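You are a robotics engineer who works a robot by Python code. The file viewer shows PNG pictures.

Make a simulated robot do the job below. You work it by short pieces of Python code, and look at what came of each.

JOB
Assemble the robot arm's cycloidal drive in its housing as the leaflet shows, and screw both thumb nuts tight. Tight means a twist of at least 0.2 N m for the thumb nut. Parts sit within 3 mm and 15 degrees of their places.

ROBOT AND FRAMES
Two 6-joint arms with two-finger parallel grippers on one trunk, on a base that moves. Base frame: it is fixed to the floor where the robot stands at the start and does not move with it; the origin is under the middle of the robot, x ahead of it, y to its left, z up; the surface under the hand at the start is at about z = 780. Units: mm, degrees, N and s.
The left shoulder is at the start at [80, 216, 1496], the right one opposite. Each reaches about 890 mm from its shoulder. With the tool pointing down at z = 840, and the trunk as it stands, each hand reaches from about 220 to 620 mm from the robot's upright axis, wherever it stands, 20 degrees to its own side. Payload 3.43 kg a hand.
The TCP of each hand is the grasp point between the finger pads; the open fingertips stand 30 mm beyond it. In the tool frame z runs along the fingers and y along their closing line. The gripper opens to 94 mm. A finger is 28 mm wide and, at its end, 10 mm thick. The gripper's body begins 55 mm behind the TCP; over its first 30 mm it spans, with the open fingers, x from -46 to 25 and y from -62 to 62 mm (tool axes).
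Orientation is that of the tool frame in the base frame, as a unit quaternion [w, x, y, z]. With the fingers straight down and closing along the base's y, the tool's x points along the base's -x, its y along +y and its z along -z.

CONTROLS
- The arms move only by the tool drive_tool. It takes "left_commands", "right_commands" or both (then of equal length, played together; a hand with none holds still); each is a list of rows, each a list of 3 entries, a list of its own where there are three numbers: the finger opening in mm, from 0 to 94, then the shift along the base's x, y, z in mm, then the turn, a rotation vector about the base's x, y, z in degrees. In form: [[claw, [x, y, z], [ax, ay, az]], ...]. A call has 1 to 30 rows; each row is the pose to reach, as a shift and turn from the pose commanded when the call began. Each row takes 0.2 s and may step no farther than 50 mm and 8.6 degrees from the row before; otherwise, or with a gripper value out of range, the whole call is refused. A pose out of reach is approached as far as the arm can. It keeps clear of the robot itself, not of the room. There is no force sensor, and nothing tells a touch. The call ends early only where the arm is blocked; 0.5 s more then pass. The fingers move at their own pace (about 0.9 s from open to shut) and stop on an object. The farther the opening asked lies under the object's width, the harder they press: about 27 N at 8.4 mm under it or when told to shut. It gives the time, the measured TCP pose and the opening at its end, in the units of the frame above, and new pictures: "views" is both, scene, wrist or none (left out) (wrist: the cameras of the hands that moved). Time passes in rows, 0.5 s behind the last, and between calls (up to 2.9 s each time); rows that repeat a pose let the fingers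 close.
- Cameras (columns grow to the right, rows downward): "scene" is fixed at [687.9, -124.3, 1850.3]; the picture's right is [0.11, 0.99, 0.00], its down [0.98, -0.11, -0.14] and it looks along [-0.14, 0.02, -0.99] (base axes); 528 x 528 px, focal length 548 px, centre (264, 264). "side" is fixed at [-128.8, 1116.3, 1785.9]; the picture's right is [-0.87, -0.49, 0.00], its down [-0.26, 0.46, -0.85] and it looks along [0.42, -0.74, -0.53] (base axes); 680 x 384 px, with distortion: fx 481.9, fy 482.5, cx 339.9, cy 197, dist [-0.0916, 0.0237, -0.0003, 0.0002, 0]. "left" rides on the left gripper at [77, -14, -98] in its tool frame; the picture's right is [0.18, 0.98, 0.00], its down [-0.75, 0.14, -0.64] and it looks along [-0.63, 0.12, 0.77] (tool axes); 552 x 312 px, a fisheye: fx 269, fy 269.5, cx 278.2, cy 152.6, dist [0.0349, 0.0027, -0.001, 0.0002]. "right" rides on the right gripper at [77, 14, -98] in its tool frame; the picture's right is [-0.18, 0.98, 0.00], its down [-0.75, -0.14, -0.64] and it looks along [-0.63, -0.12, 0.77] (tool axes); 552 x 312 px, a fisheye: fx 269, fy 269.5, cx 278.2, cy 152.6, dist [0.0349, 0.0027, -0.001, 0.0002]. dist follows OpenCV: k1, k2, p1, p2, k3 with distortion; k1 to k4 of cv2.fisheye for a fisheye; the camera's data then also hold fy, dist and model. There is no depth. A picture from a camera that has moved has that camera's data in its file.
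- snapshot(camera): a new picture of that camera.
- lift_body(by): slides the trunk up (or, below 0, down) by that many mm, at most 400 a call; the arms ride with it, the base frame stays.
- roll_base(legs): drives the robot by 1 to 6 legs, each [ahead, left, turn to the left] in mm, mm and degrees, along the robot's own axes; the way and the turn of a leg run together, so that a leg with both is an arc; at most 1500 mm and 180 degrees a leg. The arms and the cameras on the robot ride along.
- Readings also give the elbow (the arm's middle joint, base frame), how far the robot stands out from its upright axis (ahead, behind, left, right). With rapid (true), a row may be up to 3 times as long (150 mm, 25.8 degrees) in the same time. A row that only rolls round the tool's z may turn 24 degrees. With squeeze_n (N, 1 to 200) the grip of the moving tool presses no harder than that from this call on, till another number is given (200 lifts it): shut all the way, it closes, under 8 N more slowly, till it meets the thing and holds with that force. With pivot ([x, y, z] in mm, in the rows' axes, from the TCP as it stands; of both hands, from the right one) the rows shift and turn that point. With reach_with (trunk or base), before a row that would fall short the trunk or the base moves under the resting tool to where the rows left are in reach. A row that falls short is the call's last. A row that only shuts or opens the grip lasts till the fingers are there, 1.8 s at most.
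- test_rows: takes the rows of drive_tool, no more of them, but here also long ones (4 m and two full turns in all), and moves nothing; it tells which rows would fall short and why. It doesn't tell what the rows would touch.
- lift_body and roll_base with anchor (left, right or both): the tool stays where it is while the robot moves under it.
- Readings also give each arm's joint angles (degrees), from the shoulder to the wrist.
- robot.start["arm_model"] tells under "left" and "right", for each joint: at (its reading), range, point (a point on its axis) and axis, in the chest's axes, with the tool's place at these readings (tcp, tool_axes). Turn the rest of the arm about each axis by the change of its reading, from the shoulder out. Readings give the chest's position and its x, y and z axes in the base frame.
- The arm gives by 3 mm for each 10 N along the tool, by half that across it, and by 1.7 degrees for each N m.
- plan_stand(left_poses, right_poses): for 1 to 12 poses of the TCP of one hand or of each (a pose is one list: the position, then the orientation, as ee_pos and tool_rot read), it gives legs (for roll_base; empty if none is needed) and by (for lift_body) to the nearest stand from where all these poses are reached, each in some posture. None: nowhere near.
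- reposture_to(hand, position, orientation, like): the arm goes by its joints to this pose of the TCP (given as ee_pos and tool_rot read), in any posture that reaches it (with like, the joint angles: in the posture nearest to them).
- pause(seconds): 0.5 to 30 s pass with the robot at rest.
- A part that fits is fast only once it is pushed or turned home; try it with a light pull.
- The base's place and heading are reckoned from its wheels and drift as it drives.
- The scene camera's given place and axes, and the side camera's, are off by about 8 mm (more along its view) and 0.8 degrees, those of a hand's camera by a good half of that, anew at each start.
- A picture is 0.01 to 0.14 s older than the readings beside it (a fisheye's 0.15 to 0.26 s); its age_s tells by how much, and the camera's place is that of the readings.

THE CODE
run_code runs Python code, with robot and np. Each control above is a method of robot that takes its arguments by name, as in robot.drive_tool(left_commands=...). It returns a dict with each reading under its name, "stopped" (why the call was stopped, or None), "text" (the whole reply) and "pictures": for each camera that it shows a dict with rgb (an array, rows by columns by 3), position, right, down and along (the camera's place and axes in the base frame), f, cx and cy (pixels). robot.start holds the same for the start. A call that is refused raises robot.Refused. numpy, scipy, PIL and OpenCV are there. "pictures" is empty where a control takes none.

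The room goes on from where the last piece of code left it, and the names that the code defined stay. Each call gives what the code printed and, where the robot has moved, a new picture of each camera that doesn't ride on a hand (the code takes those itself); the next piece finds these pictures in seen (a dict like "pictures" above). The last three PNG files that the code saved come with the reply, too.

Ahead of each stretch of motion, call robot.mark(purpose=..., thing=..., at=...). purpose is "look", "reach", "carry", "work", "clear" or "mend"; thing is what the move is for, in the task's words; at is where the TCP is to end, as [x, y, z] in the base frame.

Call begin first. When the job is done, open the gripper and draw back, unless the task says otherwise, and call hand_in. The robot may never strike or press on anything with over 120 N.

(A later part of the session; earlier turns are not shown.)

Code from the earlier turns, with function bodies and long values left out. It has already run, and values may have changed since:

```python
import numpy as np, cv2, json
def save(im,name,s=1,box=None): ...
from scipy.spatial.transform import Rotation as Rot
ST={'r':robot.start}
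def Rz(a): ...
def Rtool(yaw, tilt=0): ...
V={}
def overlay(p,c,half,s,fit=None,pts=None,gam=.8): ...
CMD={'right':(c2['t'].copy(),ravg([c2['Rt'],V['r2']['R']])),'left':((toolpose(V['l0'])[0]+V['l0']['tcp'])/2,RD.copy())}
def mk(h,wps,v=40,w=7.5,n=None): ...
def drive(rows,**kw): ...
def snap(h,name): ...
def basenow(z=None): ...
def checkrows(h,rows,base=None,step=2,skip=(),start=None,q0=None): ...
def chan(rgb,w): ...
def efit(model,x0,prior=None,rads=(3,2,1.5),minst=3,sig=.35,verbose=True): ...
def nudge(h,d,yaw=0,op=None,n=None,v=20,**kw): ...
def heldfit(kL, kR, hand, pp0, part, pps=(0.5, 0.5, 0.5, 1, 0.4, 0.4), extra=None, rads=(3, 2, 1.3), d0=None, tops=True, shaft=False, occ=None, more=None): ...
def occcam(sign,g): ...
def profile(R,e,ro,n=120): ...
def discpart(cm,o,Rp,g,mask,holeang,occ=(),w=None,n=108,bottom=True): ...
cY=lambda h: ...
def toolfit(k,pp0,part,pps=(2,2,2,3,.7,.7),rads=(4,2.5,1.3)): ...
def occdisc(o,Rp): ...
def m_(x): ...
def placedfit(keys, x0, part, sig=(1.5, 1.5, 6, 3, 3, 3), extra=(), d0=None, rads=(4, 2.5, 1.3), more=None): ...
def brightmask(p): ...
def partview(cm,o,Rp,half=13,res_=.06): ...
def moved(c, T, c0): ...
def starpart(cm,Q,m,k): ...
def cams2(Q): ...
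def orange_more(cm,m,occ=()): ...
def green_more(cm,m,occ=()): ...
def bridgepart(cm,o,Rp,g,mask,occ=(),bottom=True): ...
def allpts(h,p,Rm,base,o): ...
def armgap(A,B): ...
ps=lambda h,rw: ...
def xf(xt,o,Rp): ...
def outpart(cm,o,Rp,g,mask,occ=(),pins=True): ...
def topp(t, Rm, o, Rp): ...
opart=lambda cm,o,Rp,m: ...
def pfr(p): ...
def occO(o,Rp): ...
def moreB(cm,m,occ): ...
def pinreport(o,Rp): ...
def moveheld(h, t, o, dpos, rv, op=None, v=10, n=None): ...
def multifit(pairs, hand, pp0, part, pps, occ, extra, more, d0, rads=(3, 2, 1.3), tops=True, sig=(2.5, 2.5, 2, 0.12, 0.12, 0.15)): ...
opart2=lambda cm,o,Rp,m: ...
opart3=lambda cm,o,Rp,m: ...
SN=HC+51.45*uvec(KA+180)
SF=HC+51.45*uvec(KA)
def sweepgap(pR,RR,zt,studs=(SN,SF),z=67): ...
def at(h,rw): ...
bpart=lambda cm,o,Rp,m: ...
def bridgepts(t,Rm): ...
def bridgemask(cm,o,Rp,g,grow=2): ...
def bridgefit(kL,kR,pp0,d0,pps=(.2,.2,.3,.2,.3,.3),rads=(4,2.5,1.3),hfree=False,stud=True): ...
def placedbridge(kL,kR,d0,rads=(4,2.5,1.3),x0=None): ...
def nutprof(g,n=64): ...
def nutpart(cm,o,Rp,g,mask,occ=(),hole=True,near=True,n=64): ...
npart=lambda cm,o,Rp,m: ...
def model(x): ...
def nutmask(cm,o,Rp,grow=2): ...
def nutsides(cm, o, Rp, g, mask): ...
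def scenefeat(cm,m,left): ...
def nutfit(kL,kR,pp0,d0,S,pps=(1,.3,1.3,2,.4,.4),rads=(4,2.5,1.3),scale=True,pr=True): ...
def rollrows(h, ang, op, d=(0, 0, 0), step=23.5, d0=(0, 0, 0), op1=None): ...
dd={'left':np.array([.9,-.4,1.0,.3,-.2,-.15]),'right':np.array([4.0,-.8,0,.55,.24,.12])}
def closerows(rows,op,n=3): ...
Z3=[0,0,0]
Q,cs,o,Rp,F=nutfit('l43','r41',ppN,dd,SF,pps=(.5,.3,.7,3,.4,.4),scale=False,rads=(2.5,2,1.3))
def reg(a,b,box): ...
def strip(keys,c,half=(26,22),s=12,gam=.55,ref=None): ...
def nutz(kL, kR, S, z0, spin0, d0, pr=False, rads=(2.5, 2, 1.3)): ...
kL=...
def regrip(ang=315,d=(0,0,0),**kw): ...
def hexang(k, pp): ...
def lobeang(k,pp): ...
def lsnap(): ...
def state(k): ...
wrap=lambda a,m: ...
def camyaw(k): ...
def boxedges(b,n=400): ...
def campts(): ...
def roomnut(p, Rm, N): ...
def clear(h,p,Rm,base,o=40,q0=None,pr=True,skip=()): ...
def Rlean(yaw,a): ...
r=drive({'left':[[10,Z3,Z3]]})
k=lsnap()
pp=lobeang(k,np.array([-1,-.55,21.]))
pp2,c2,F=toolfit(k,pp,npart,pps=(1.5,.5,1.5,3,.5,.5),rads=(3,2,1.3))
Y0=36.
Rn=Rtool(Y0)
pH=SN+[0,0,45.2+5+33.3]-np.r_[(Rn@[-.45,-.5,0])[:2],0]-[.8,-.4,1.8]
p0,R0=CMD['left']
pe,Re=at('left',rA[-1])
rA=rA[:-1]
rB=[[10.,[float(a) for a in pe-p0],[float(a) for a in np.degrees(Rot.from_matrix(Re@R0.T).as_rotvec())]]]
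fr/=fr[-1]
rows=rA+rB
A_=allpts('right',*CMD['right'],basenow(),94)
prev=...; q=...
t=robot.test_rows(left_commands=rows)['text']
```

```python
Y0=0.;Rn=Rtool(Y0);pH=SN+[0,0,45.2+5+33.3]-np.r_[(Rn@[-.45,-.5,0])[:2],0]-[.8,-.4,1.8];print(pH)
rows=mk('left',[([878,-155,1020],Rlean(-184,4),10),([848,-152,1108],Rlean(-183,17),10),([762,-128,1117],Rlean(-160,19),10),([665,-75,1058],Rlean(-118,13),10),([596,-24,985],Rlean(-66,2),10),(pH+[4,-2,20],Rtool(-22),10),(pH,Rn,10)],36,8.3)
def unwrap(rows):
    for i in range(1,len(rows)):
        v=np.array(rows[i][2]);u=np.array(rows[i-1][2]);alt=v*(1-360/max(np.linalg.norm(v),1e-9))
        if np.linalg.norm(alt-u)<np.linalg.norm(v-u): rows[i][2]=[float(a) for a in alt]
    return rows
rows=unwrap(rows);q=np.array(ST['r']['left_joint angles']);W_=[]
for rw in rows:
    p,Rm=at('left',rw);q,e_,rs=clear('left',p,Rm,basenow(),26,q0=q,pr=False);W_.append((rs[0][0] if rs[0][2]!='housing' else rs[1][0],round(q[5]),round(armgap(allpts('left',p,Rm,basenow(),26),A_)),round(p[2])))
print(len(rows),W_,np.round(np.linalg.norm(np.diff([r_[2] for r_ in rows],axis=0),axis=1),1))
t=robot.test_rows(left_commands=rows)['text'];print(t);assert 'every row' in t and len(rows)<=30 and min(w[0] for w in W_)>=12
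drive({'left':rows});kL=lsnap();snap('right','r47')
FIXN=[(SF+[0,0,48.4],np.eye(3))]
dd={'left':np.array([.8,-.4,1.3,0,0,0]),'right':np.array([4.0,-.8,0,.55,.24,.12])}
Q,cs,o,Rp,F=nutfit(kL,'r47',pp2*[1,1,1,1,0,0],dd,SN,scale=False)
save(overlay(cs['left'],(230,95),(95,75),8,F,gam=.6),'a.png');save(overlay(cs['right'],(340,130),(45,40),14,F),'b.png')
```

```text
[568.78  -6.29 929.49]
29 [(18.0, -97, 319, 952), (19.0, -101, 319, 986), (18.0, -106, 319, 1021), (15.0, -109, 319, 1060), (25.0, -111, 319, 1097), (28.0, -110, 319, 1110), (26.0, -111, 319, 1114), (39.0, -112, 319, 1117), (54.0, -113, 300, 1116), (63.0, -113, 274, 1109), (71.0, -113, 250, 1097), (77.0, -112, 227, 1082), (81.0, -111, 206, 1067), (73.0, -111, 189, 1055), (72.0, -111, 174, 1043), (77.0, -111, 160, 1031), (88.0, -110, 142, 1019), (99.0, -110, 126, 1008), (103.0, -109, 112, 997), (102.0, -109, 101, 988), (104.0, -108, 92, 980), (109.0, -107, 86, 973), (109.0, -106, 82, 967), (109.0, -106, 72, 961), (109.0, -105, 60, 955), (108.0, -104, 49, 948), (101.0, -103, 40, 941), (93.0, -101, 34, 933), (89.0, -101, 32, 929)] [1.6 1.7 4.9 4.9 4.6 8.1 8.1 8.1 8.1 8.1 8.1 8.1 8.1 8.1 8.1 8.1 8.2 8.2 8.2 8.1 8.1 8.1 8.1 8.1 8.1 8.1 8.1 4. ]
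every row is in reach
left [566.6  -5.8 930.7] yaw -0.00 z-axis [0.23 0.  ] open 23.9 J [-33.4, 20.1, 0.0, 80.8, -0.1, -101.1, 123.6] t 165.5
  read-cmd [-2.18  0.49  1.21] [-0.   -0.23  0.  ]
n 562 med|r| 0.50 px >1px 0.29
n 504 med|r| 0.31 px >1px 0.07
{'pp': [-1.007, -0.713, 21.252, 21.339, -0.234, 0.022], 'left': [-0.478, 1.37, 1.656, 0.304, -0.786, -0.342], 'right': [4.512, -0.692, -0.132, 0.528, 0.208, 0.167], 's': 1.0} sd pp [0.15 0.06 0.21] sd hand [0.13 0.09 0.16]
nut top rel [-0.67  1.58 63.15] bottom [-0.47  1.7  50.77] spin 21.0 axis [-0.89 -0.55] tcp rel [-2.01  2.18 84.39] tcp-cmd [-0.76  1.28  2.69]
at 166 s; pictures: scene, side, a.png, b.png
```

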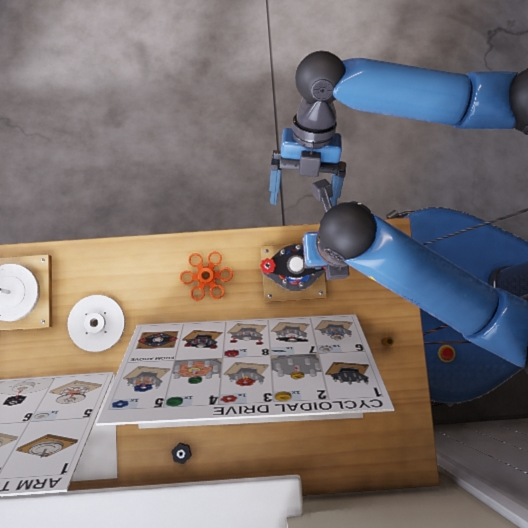

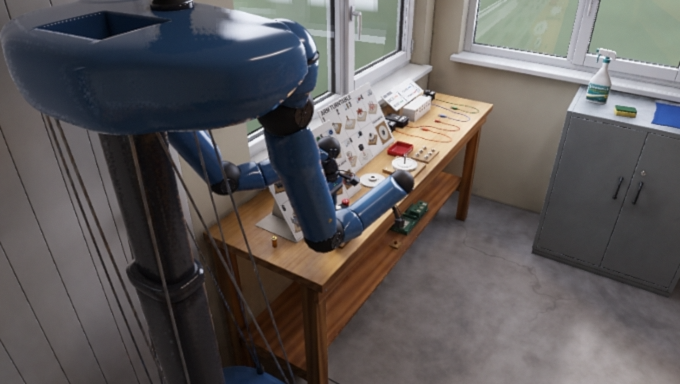

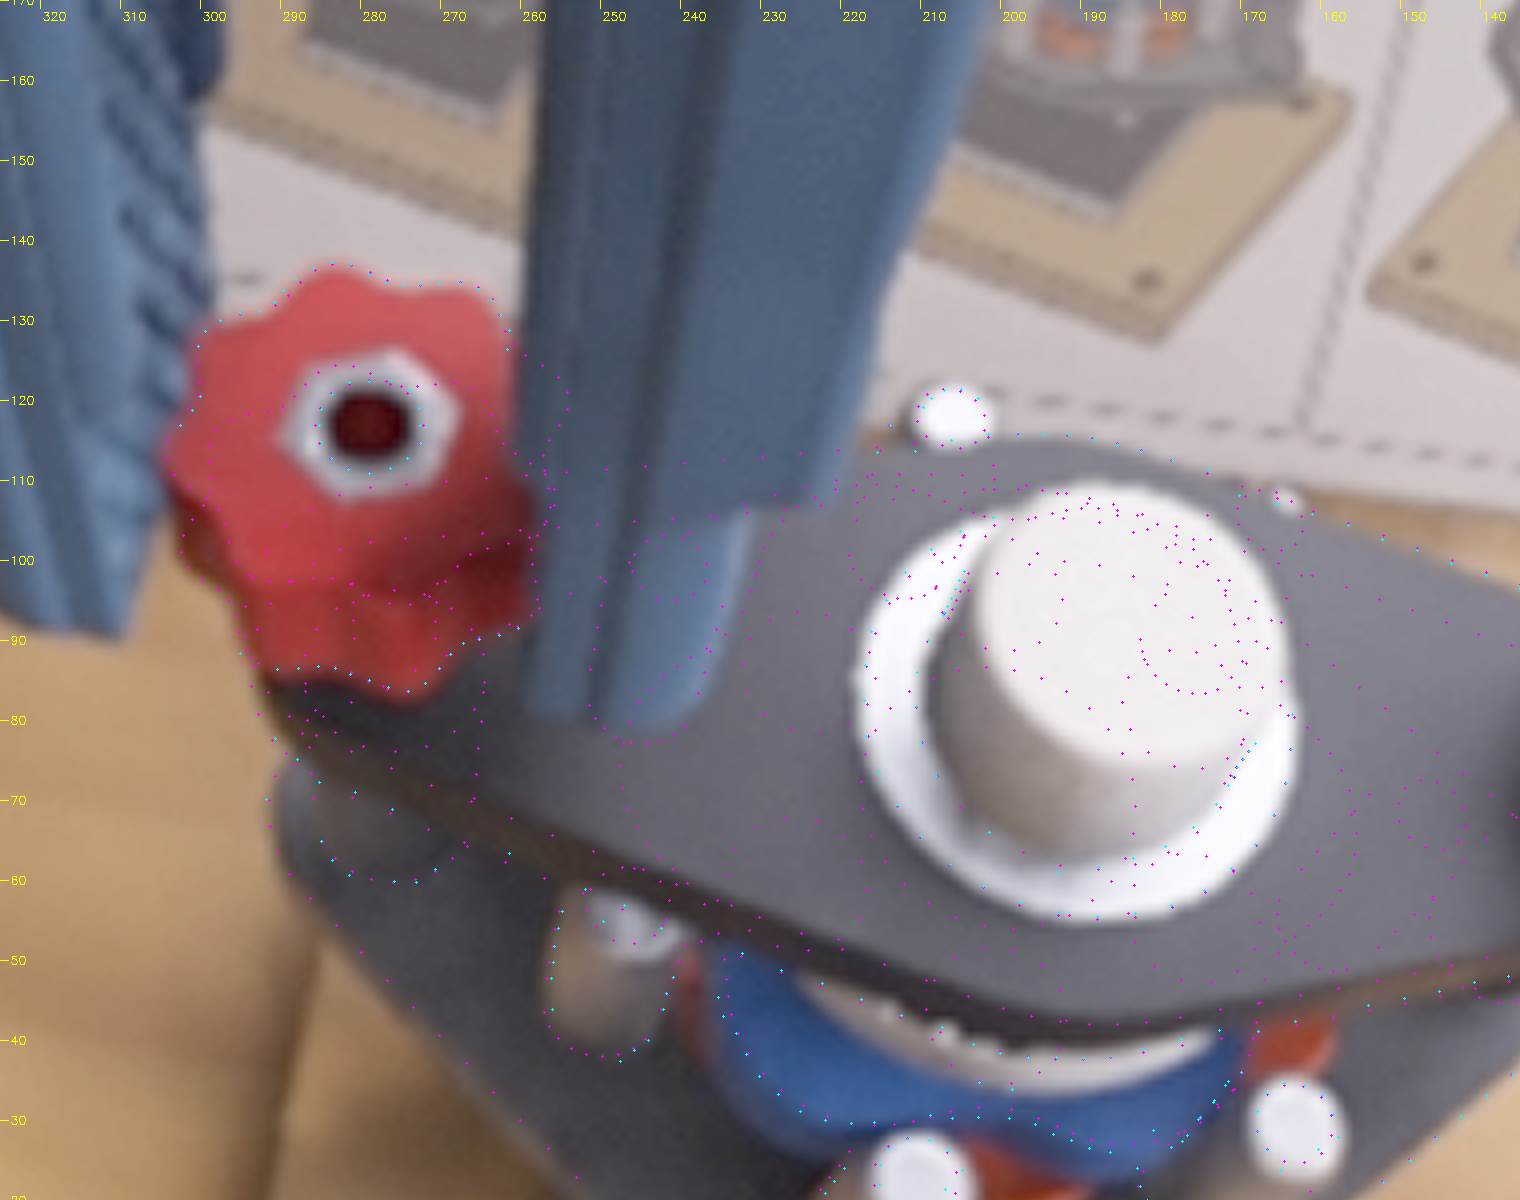

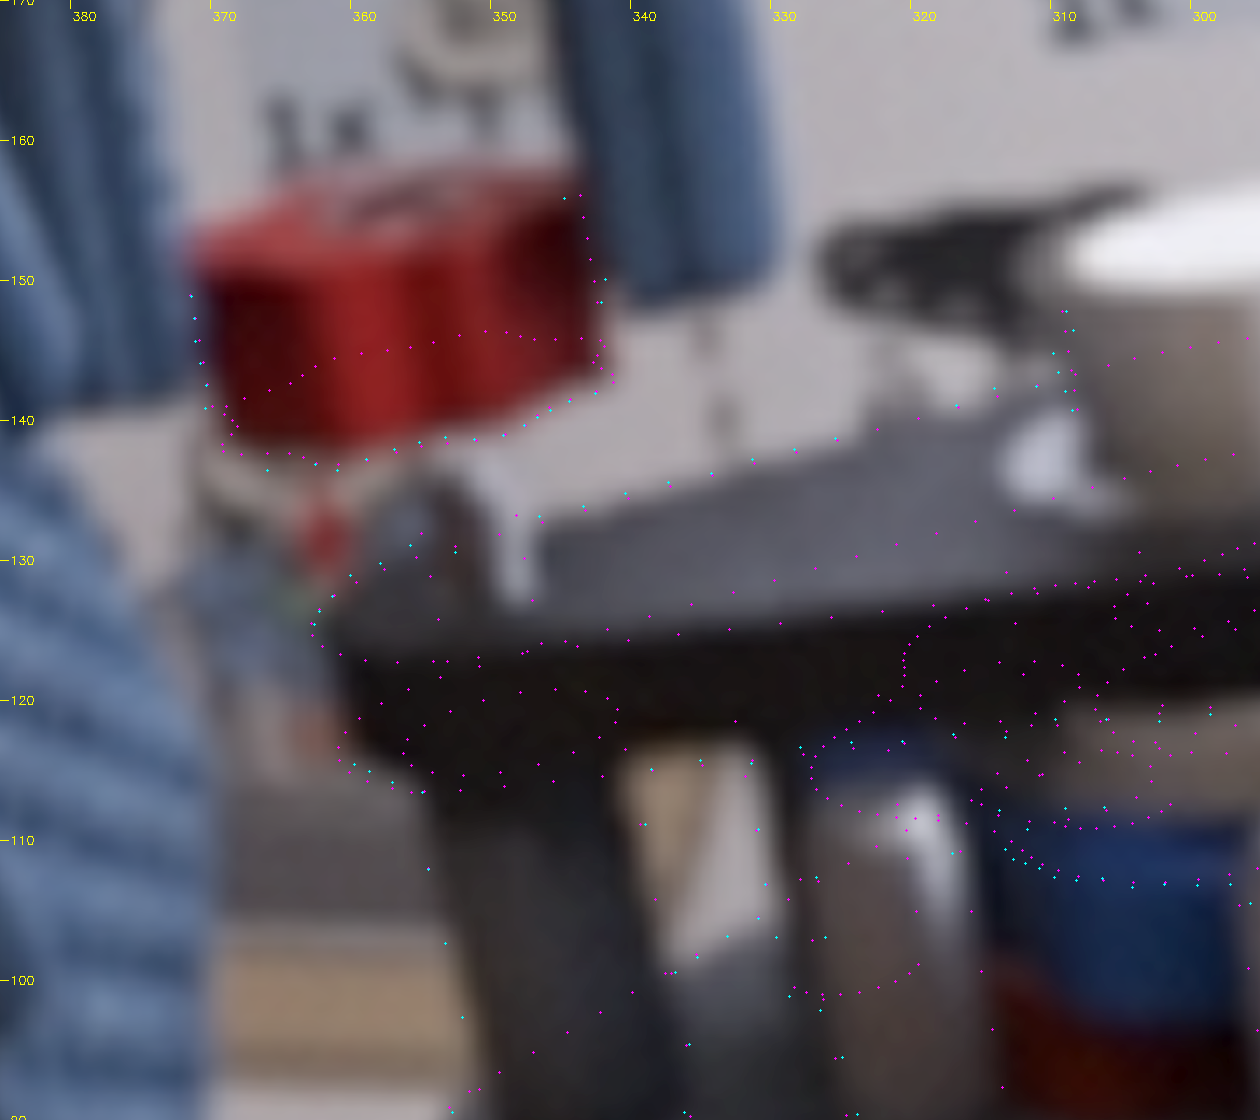

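```python
ppN=Q['pp'].copy();rv=[-.15,.35,0]
drive({'left':[[10,[.65,-1.75,-1.5],rv],[10,[.65,-1.75,-3.5],rv],[10,[.65,-1.75,-6],rv],[10,[.65,-1.75,-8.7],rv]]});kL=lsnap();snap('right','r48')
Q,cs,o,Rp,F=nutfit(kL,'r48',ppN,{'left':Q['left']*[1,1,1,.5,.5,.5],'right':Q['right']},SN,pps=(.4,.2,.6,1,.4,.4),scale=False)
save(overlay(cs['left'],(230,95),(95,75),8,F,gam=.6),'a.png');save(overlay(cs['right'],(340,130),(45,40),14,F),'b.png')
```

```text
left [567.3  -8.  924.9] yaw 0.12 z-axis [-0.34 -0.57] open 23.9 J [-33.2, 19.9, 0.0, 79.9, 0.1, -99.3, 123.3] t 166.5
  read-cmd [-2.13  0.04  4.11] [-0.42 -0.01  0.12]
n 568 med|r| 0.55 px >1px 0.35
n 498 med|r| 0.31 px >1px 0.06
{'pp': [-0.865, -0.758, 20.905, 22.244, -0.462, -0.056], 'left': [0.368, 0.857, 3.513, 0.319, -0.97, 0.007], 'right': [4.642, -0.892, -0.467, 0.534, 0.223, 0.202], 's': 1.0} sd pp [0.13 0.05 0.19] sd hand [0.12 0.08 0.15]
nut top rel [ 0.06 -0.82 57.6 ] bottom [ 0.19 -0.74 45.22] spin 22.3 axis [-0.62 -0.4 ] tcp rel [-1.02 -0.04 78.49] tcp-cmd [-0.42  0.81  5.49]
at 167 s; pictures: scene, side, a.png, b.png
```

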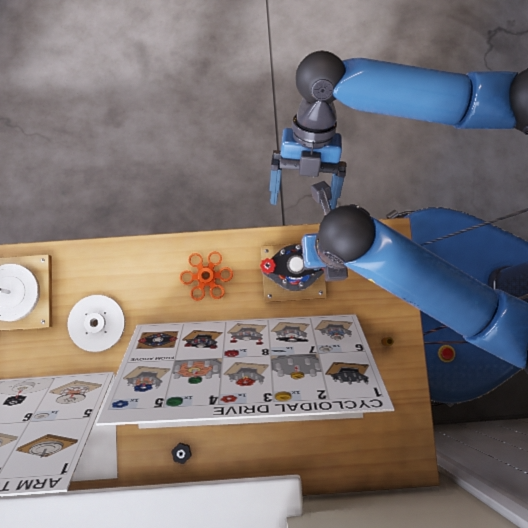

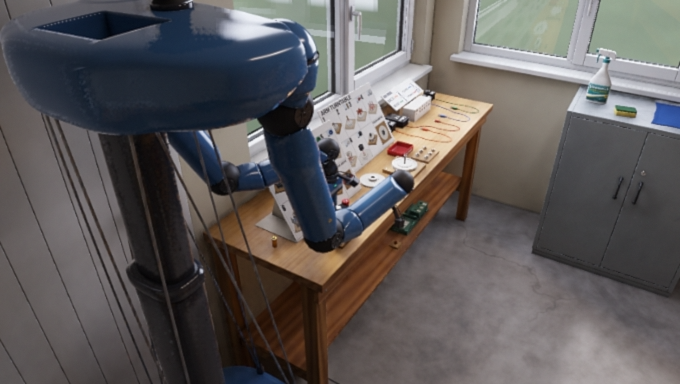

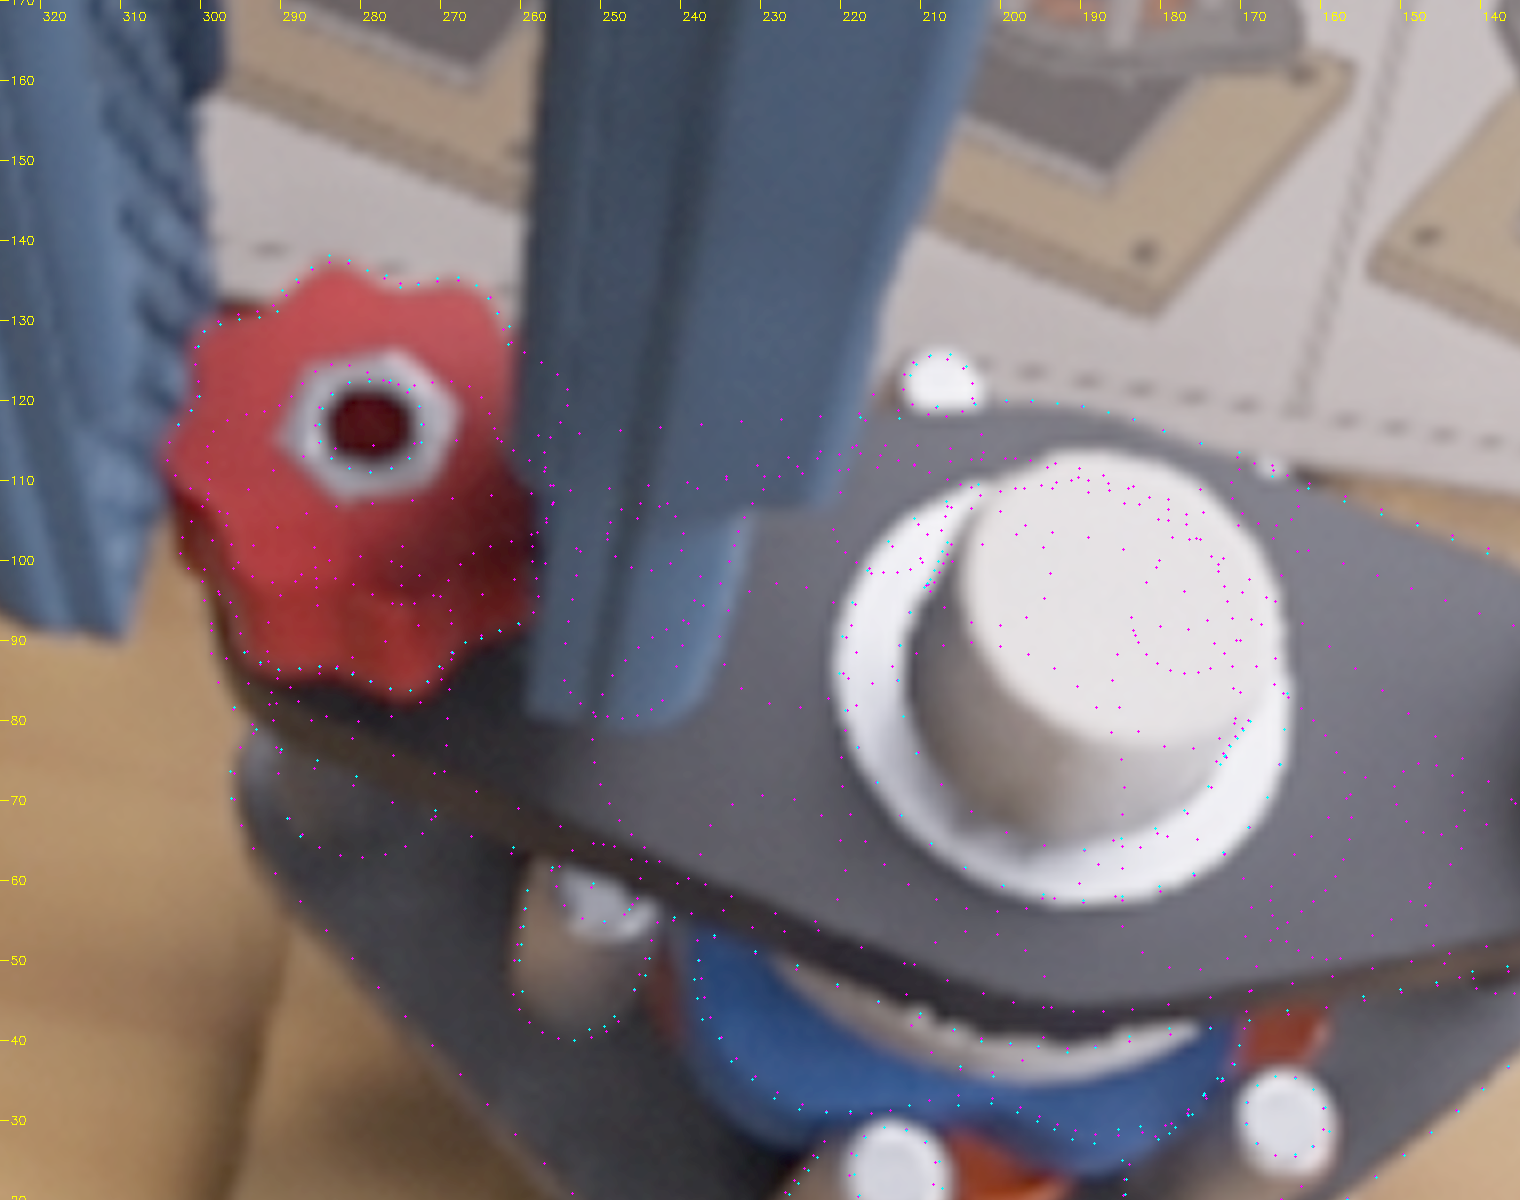

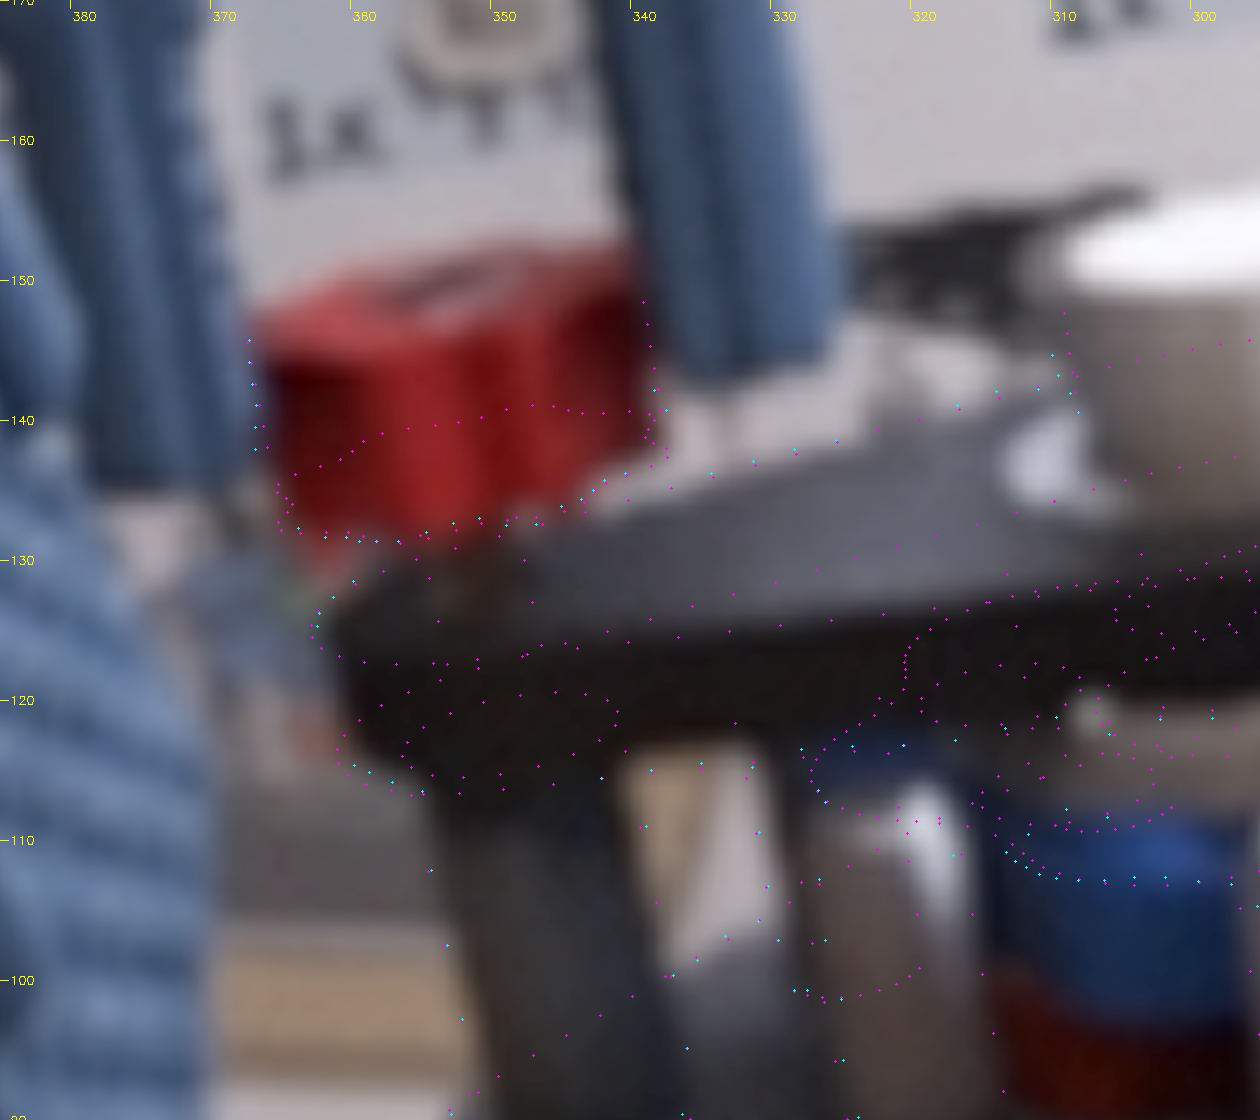

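```python
rows=rollrows('left',-279,10,step=20);e0=np.array([.7,0,0])
for i,rw in enumerate(rows):
    th=-np.linalg.norm(rw[2]);s=min(1,(i+1)/10)
    rw[1]=[float(a) for a in e0-Rz(th)@e0+np.array([-.1,.6,0])*min(1,(i+1)/2)+[0,0,-3.*s]]
print(np.round([r_[1] for r_ in rows],2).tolist(),robot.test_rows(left_commands=rows)['text'])
robot.mark(purpose='work',thing='red thumb nut',at=[float(a) for a in CMD['left'][0]-[0,0,6]])
pc0=CMD['left'][0].copy()
drive({'left':rows});kL=lsnap();snap('right','r49')
dd['left']=np.array([0.,.6,1.5,.3,-.5,0])
Q,cs,o,Rp,F=nutfit(kL,'r49',ppN,dd,SN,pps=(.5,.3,.8,2,.4,.4),scale=False,rads=(3,2,1.3))
save(overlay(cs['left'],(280,95),(95,85),7,F,gam=.6),'a.png');save(overlay(cs['right'],(340,130),(45,40),14,F,gam=.55),'b.png')
```

```text
[[-0.04, 0.42, -0.3], [-0.01, 0.95, -0.6], [0.15, 1.13, -0.9], [0.36, 1.26, -1.2], [0.6, 1.3, -1.5], [0.83, 1.26, -1.8], [1.05, 1.14, -2.1], [1.2, 0.96, -2.4], [1.29, 0.73, -2.7], [1.29, 0.49, -3.0], [1.21, 0.26, -3.0], [1.06, 0.07, -3.0], [0.85, -0.05, -3.0], [0.61, -0.1, -3.0], [0.49, -0.09, -3.0]] every row is in reach
left [568.5  -9.3 921.4] yaw 80.83 z-axis [-0.42 -0.21] open 23.9 J [-33.1, 19.8, 0.0, 79.4, 0.2, -98.8, -155.9] t 169.9
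  read-cmd [-1.42 -1.17  3.61] [-0.06  0.07 -0.17]
n 388 med|r| 0.56 px >1px 0.37
n 323 med|r| 0.35 px >1px 0.09
{'pp': [-1.419, -0.515, 22.197, 22.538, 0.013, -0.24], 'left': [0.238, 1.727, 2.298, 0.071, -0.606, 0.524], 'right': [3.887, -0.014, 0.256, 0.549, 0.202, 0.075], 's': 1.0} sd pp [0.15 0.06 0.22] sd hand [0.13 0.13 0.2 ]
nut top rel [ 0.63  1.85 51.87] bottom [ 0.68  1.86 39.49] spin 104.0 axis [-0.24 -0.05] tcp rel [-0.17  0.59 74.07] tcp-cmd [-0.06  1.54  4.07]
at 170 s; pictures: scene, side, a.png, b.png
```

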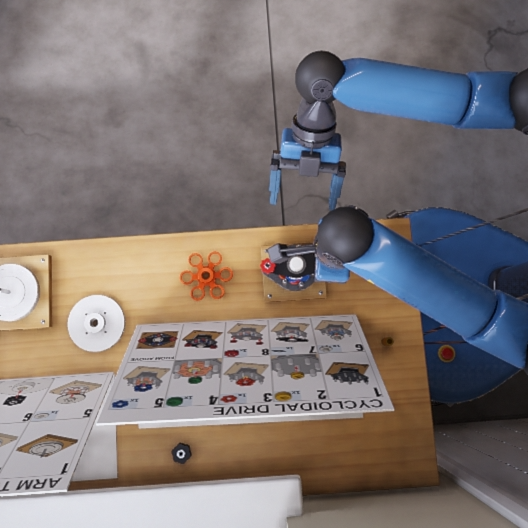

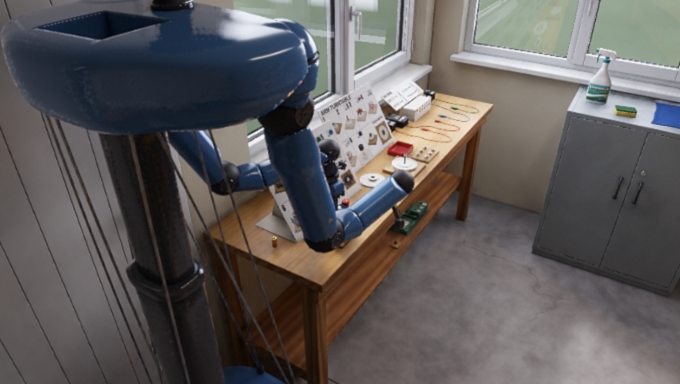

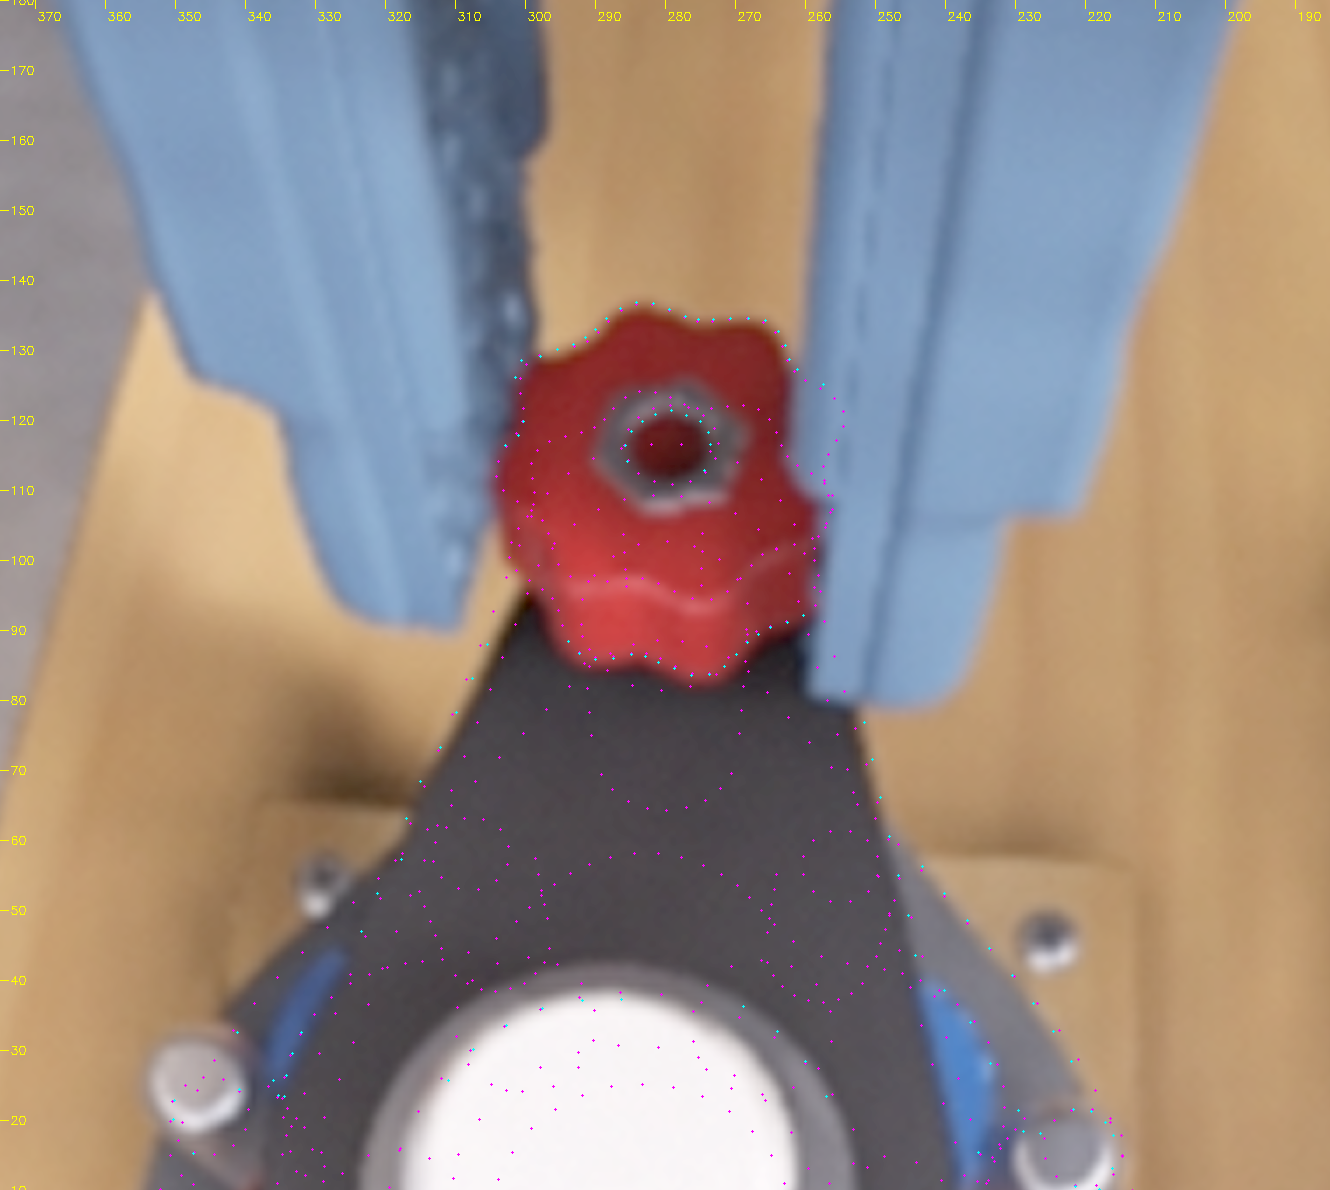

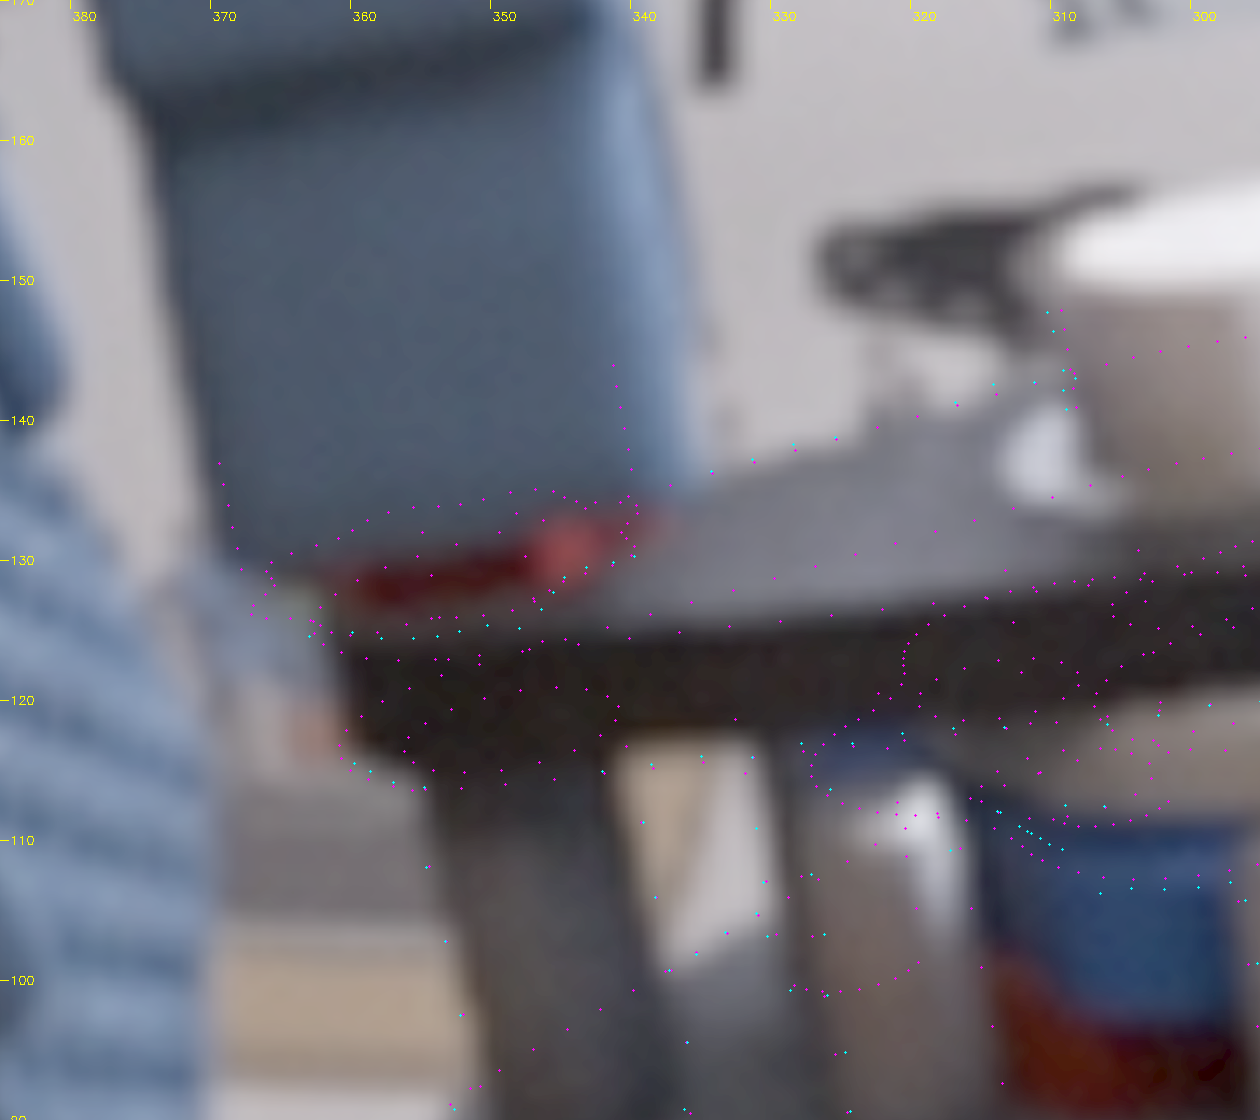

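```python
rows=[[34,[0,0,0],Z3]]+rollrows('left',315,34,d=(.11,.69,0),d0=(0,0,0))
for i,rw in enumerate(rows[1:]): rw[1][2]=2.0*min(1,(i+1)/5)
rows+=[[10,rows[-1][1],rows[-1][2]]]
drive({'left':rows});k0=lsnap();snap('right','r50');s0=state(k0)
dd['left']=np.array([0.,.6,1.5,.3,-.5,0])
Q,cs,o,Rp,F=nutfit(k0,'r50',np.array([0,-.6,21,22.3,0,0]),dd,SN,pps=(.8,.3,1.,2,.4,.4),scale=False,rads=(3,2,1.3))
save(overlay(cs['left'],(250,95),(95,85),7,F,gam=.6),'a.png');save(np.hstack([strip(['r48','r49','r50'],(350,135),ref='r47')]),'b.png')
```

```text
left [568.   -7.9 920.5] yaw 35.89 z-axis [-0.11 -0.04] open 23.9 J [-33.2, 20.0, 0.0, 79.3, 0.1, -99.2, 159.2] t 174.6
  read-cmd [-2.03 -0.46  0.71] [ 0.11 -0.24 -0.11]
   l64 nut in tool [ 0.78 -0.53 21.67] lobe 21.9 hex 38.6 open 23.9
n 438 med|r| 0.41 px >1px 0.26
n 392 med|r| 0.32 px >1px 0.08
{'pp': [1.042, -0.563, 21.183, 21.884, -0.104, 0.304], 'left': [-0.841, 0.551, 2.298, 0.179, -0.85, 0.265], 'right': [4.461, -0.426, 0.081, 0.545, 0.19, 0.165], 's': 1.0} sd pp [0.14 0.06 0.19] sd hand [0.13 0.08 0.13]
nut top rel [-1.44 -0.75 53.78] bottom [-1.36 -0.75 41.4 ] spin 58.1 axis [-0.37 -0.02] tcp rel [-1.18  0.27 74.97] tcp-cmd [-1.18  0.52  2.97]
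at 175 s; pictures: scene, side, a.png, b.png
```

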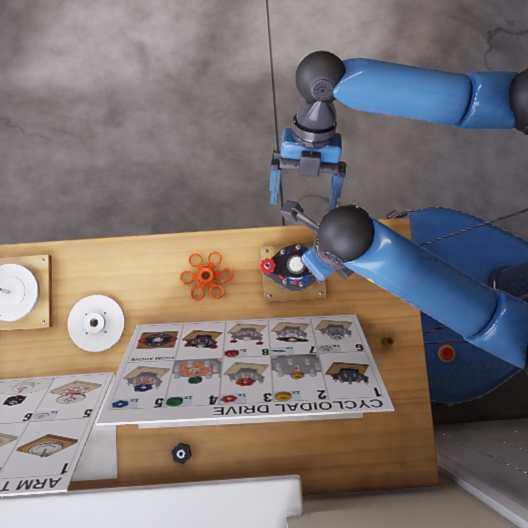

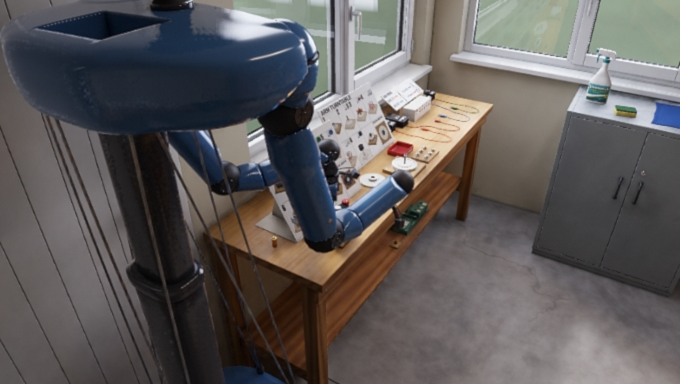

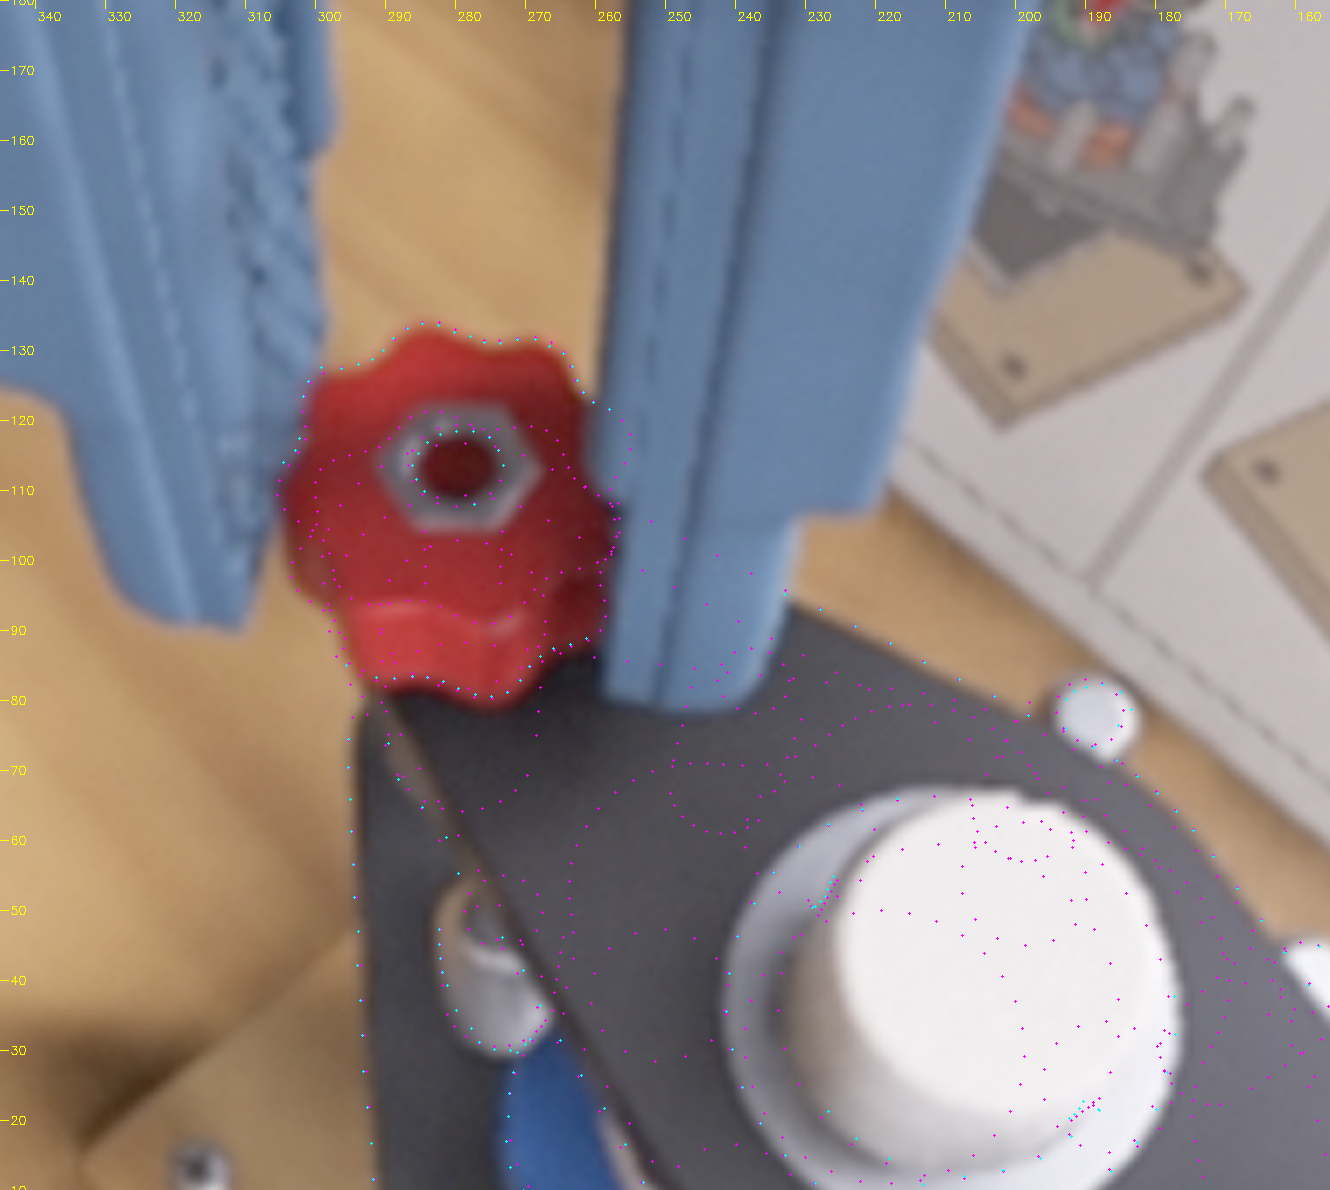

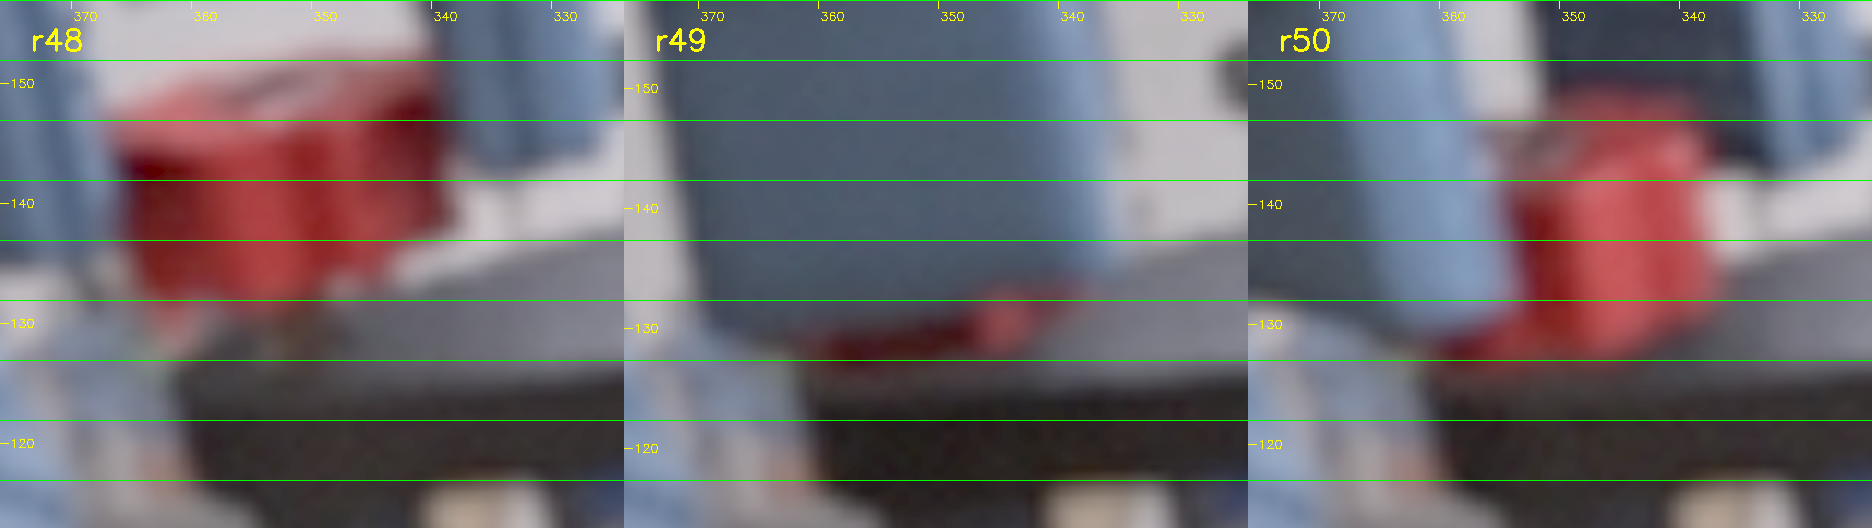

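```python
rows=rollrows('left',-315,10,step=22);e0=CMD['left'][1]@[.4,0,0]
for i,rw in enumerate(rows):
    th=-np.linalg.norm(rw[2]);rw[1]=[float(a) for a in e0-Rz(th)@e0+[0,0,-1.4*min(1,(i+1)/4)-.8*abs(th)/315]]
drive({'left':rows});kL=lsnap();snap('right','r51');s=state(kL)
print('static',reg('r49','r51',(240,85,330,130)),'finger',reg('r49','r51',(364,124,380,166)))
save(np.hstack([strip(['r49','r50','r51'],(350,135),ref='r47')]),'b.png')
for a,b in(('l63','r49'),(kL,'r51')):
    dd['left']=np.array([0.,.3,2,.2,-.6,0.2]);nutz(a,b,SN,53.5,103.3,dd)
```

```text
left [569.4  -7.6 920.6] yaw 81.08 z-axis [-0.32  0.03] open 23.9 J [-33.1, 19.9, 0.0, 79.3, 0.3, -98.9, -155.7] t 178.2
  read-cmd [-0.37 -0.32  3.01] [ 0.18 -0.03  0.08]
   l65 nut in tool [ 0.62 -0.59 21.75] lobe 22.9 hex 39.3 open 23.9
static (array([-0.29, -0.37]), 0.978) finger (array([ 0.94, -0.77]), 0.991)
l63 bottom 42.93 +-0.27 spin 104.8 xy [ 0.35 -0.19] tcp rel [-0.43 -1.37 77.37] tcp-cmd [-0.32 -0.43  7.37]
l65 bottom 39.12 +-0.23 spin 105.3 xy [ 0.47 -0.12] tcp rel [ 0.02  0.14 73.79] tcp-cmd [0.28 0.23 3.99]
at 178 s; pictures: scene, side, b.png
```

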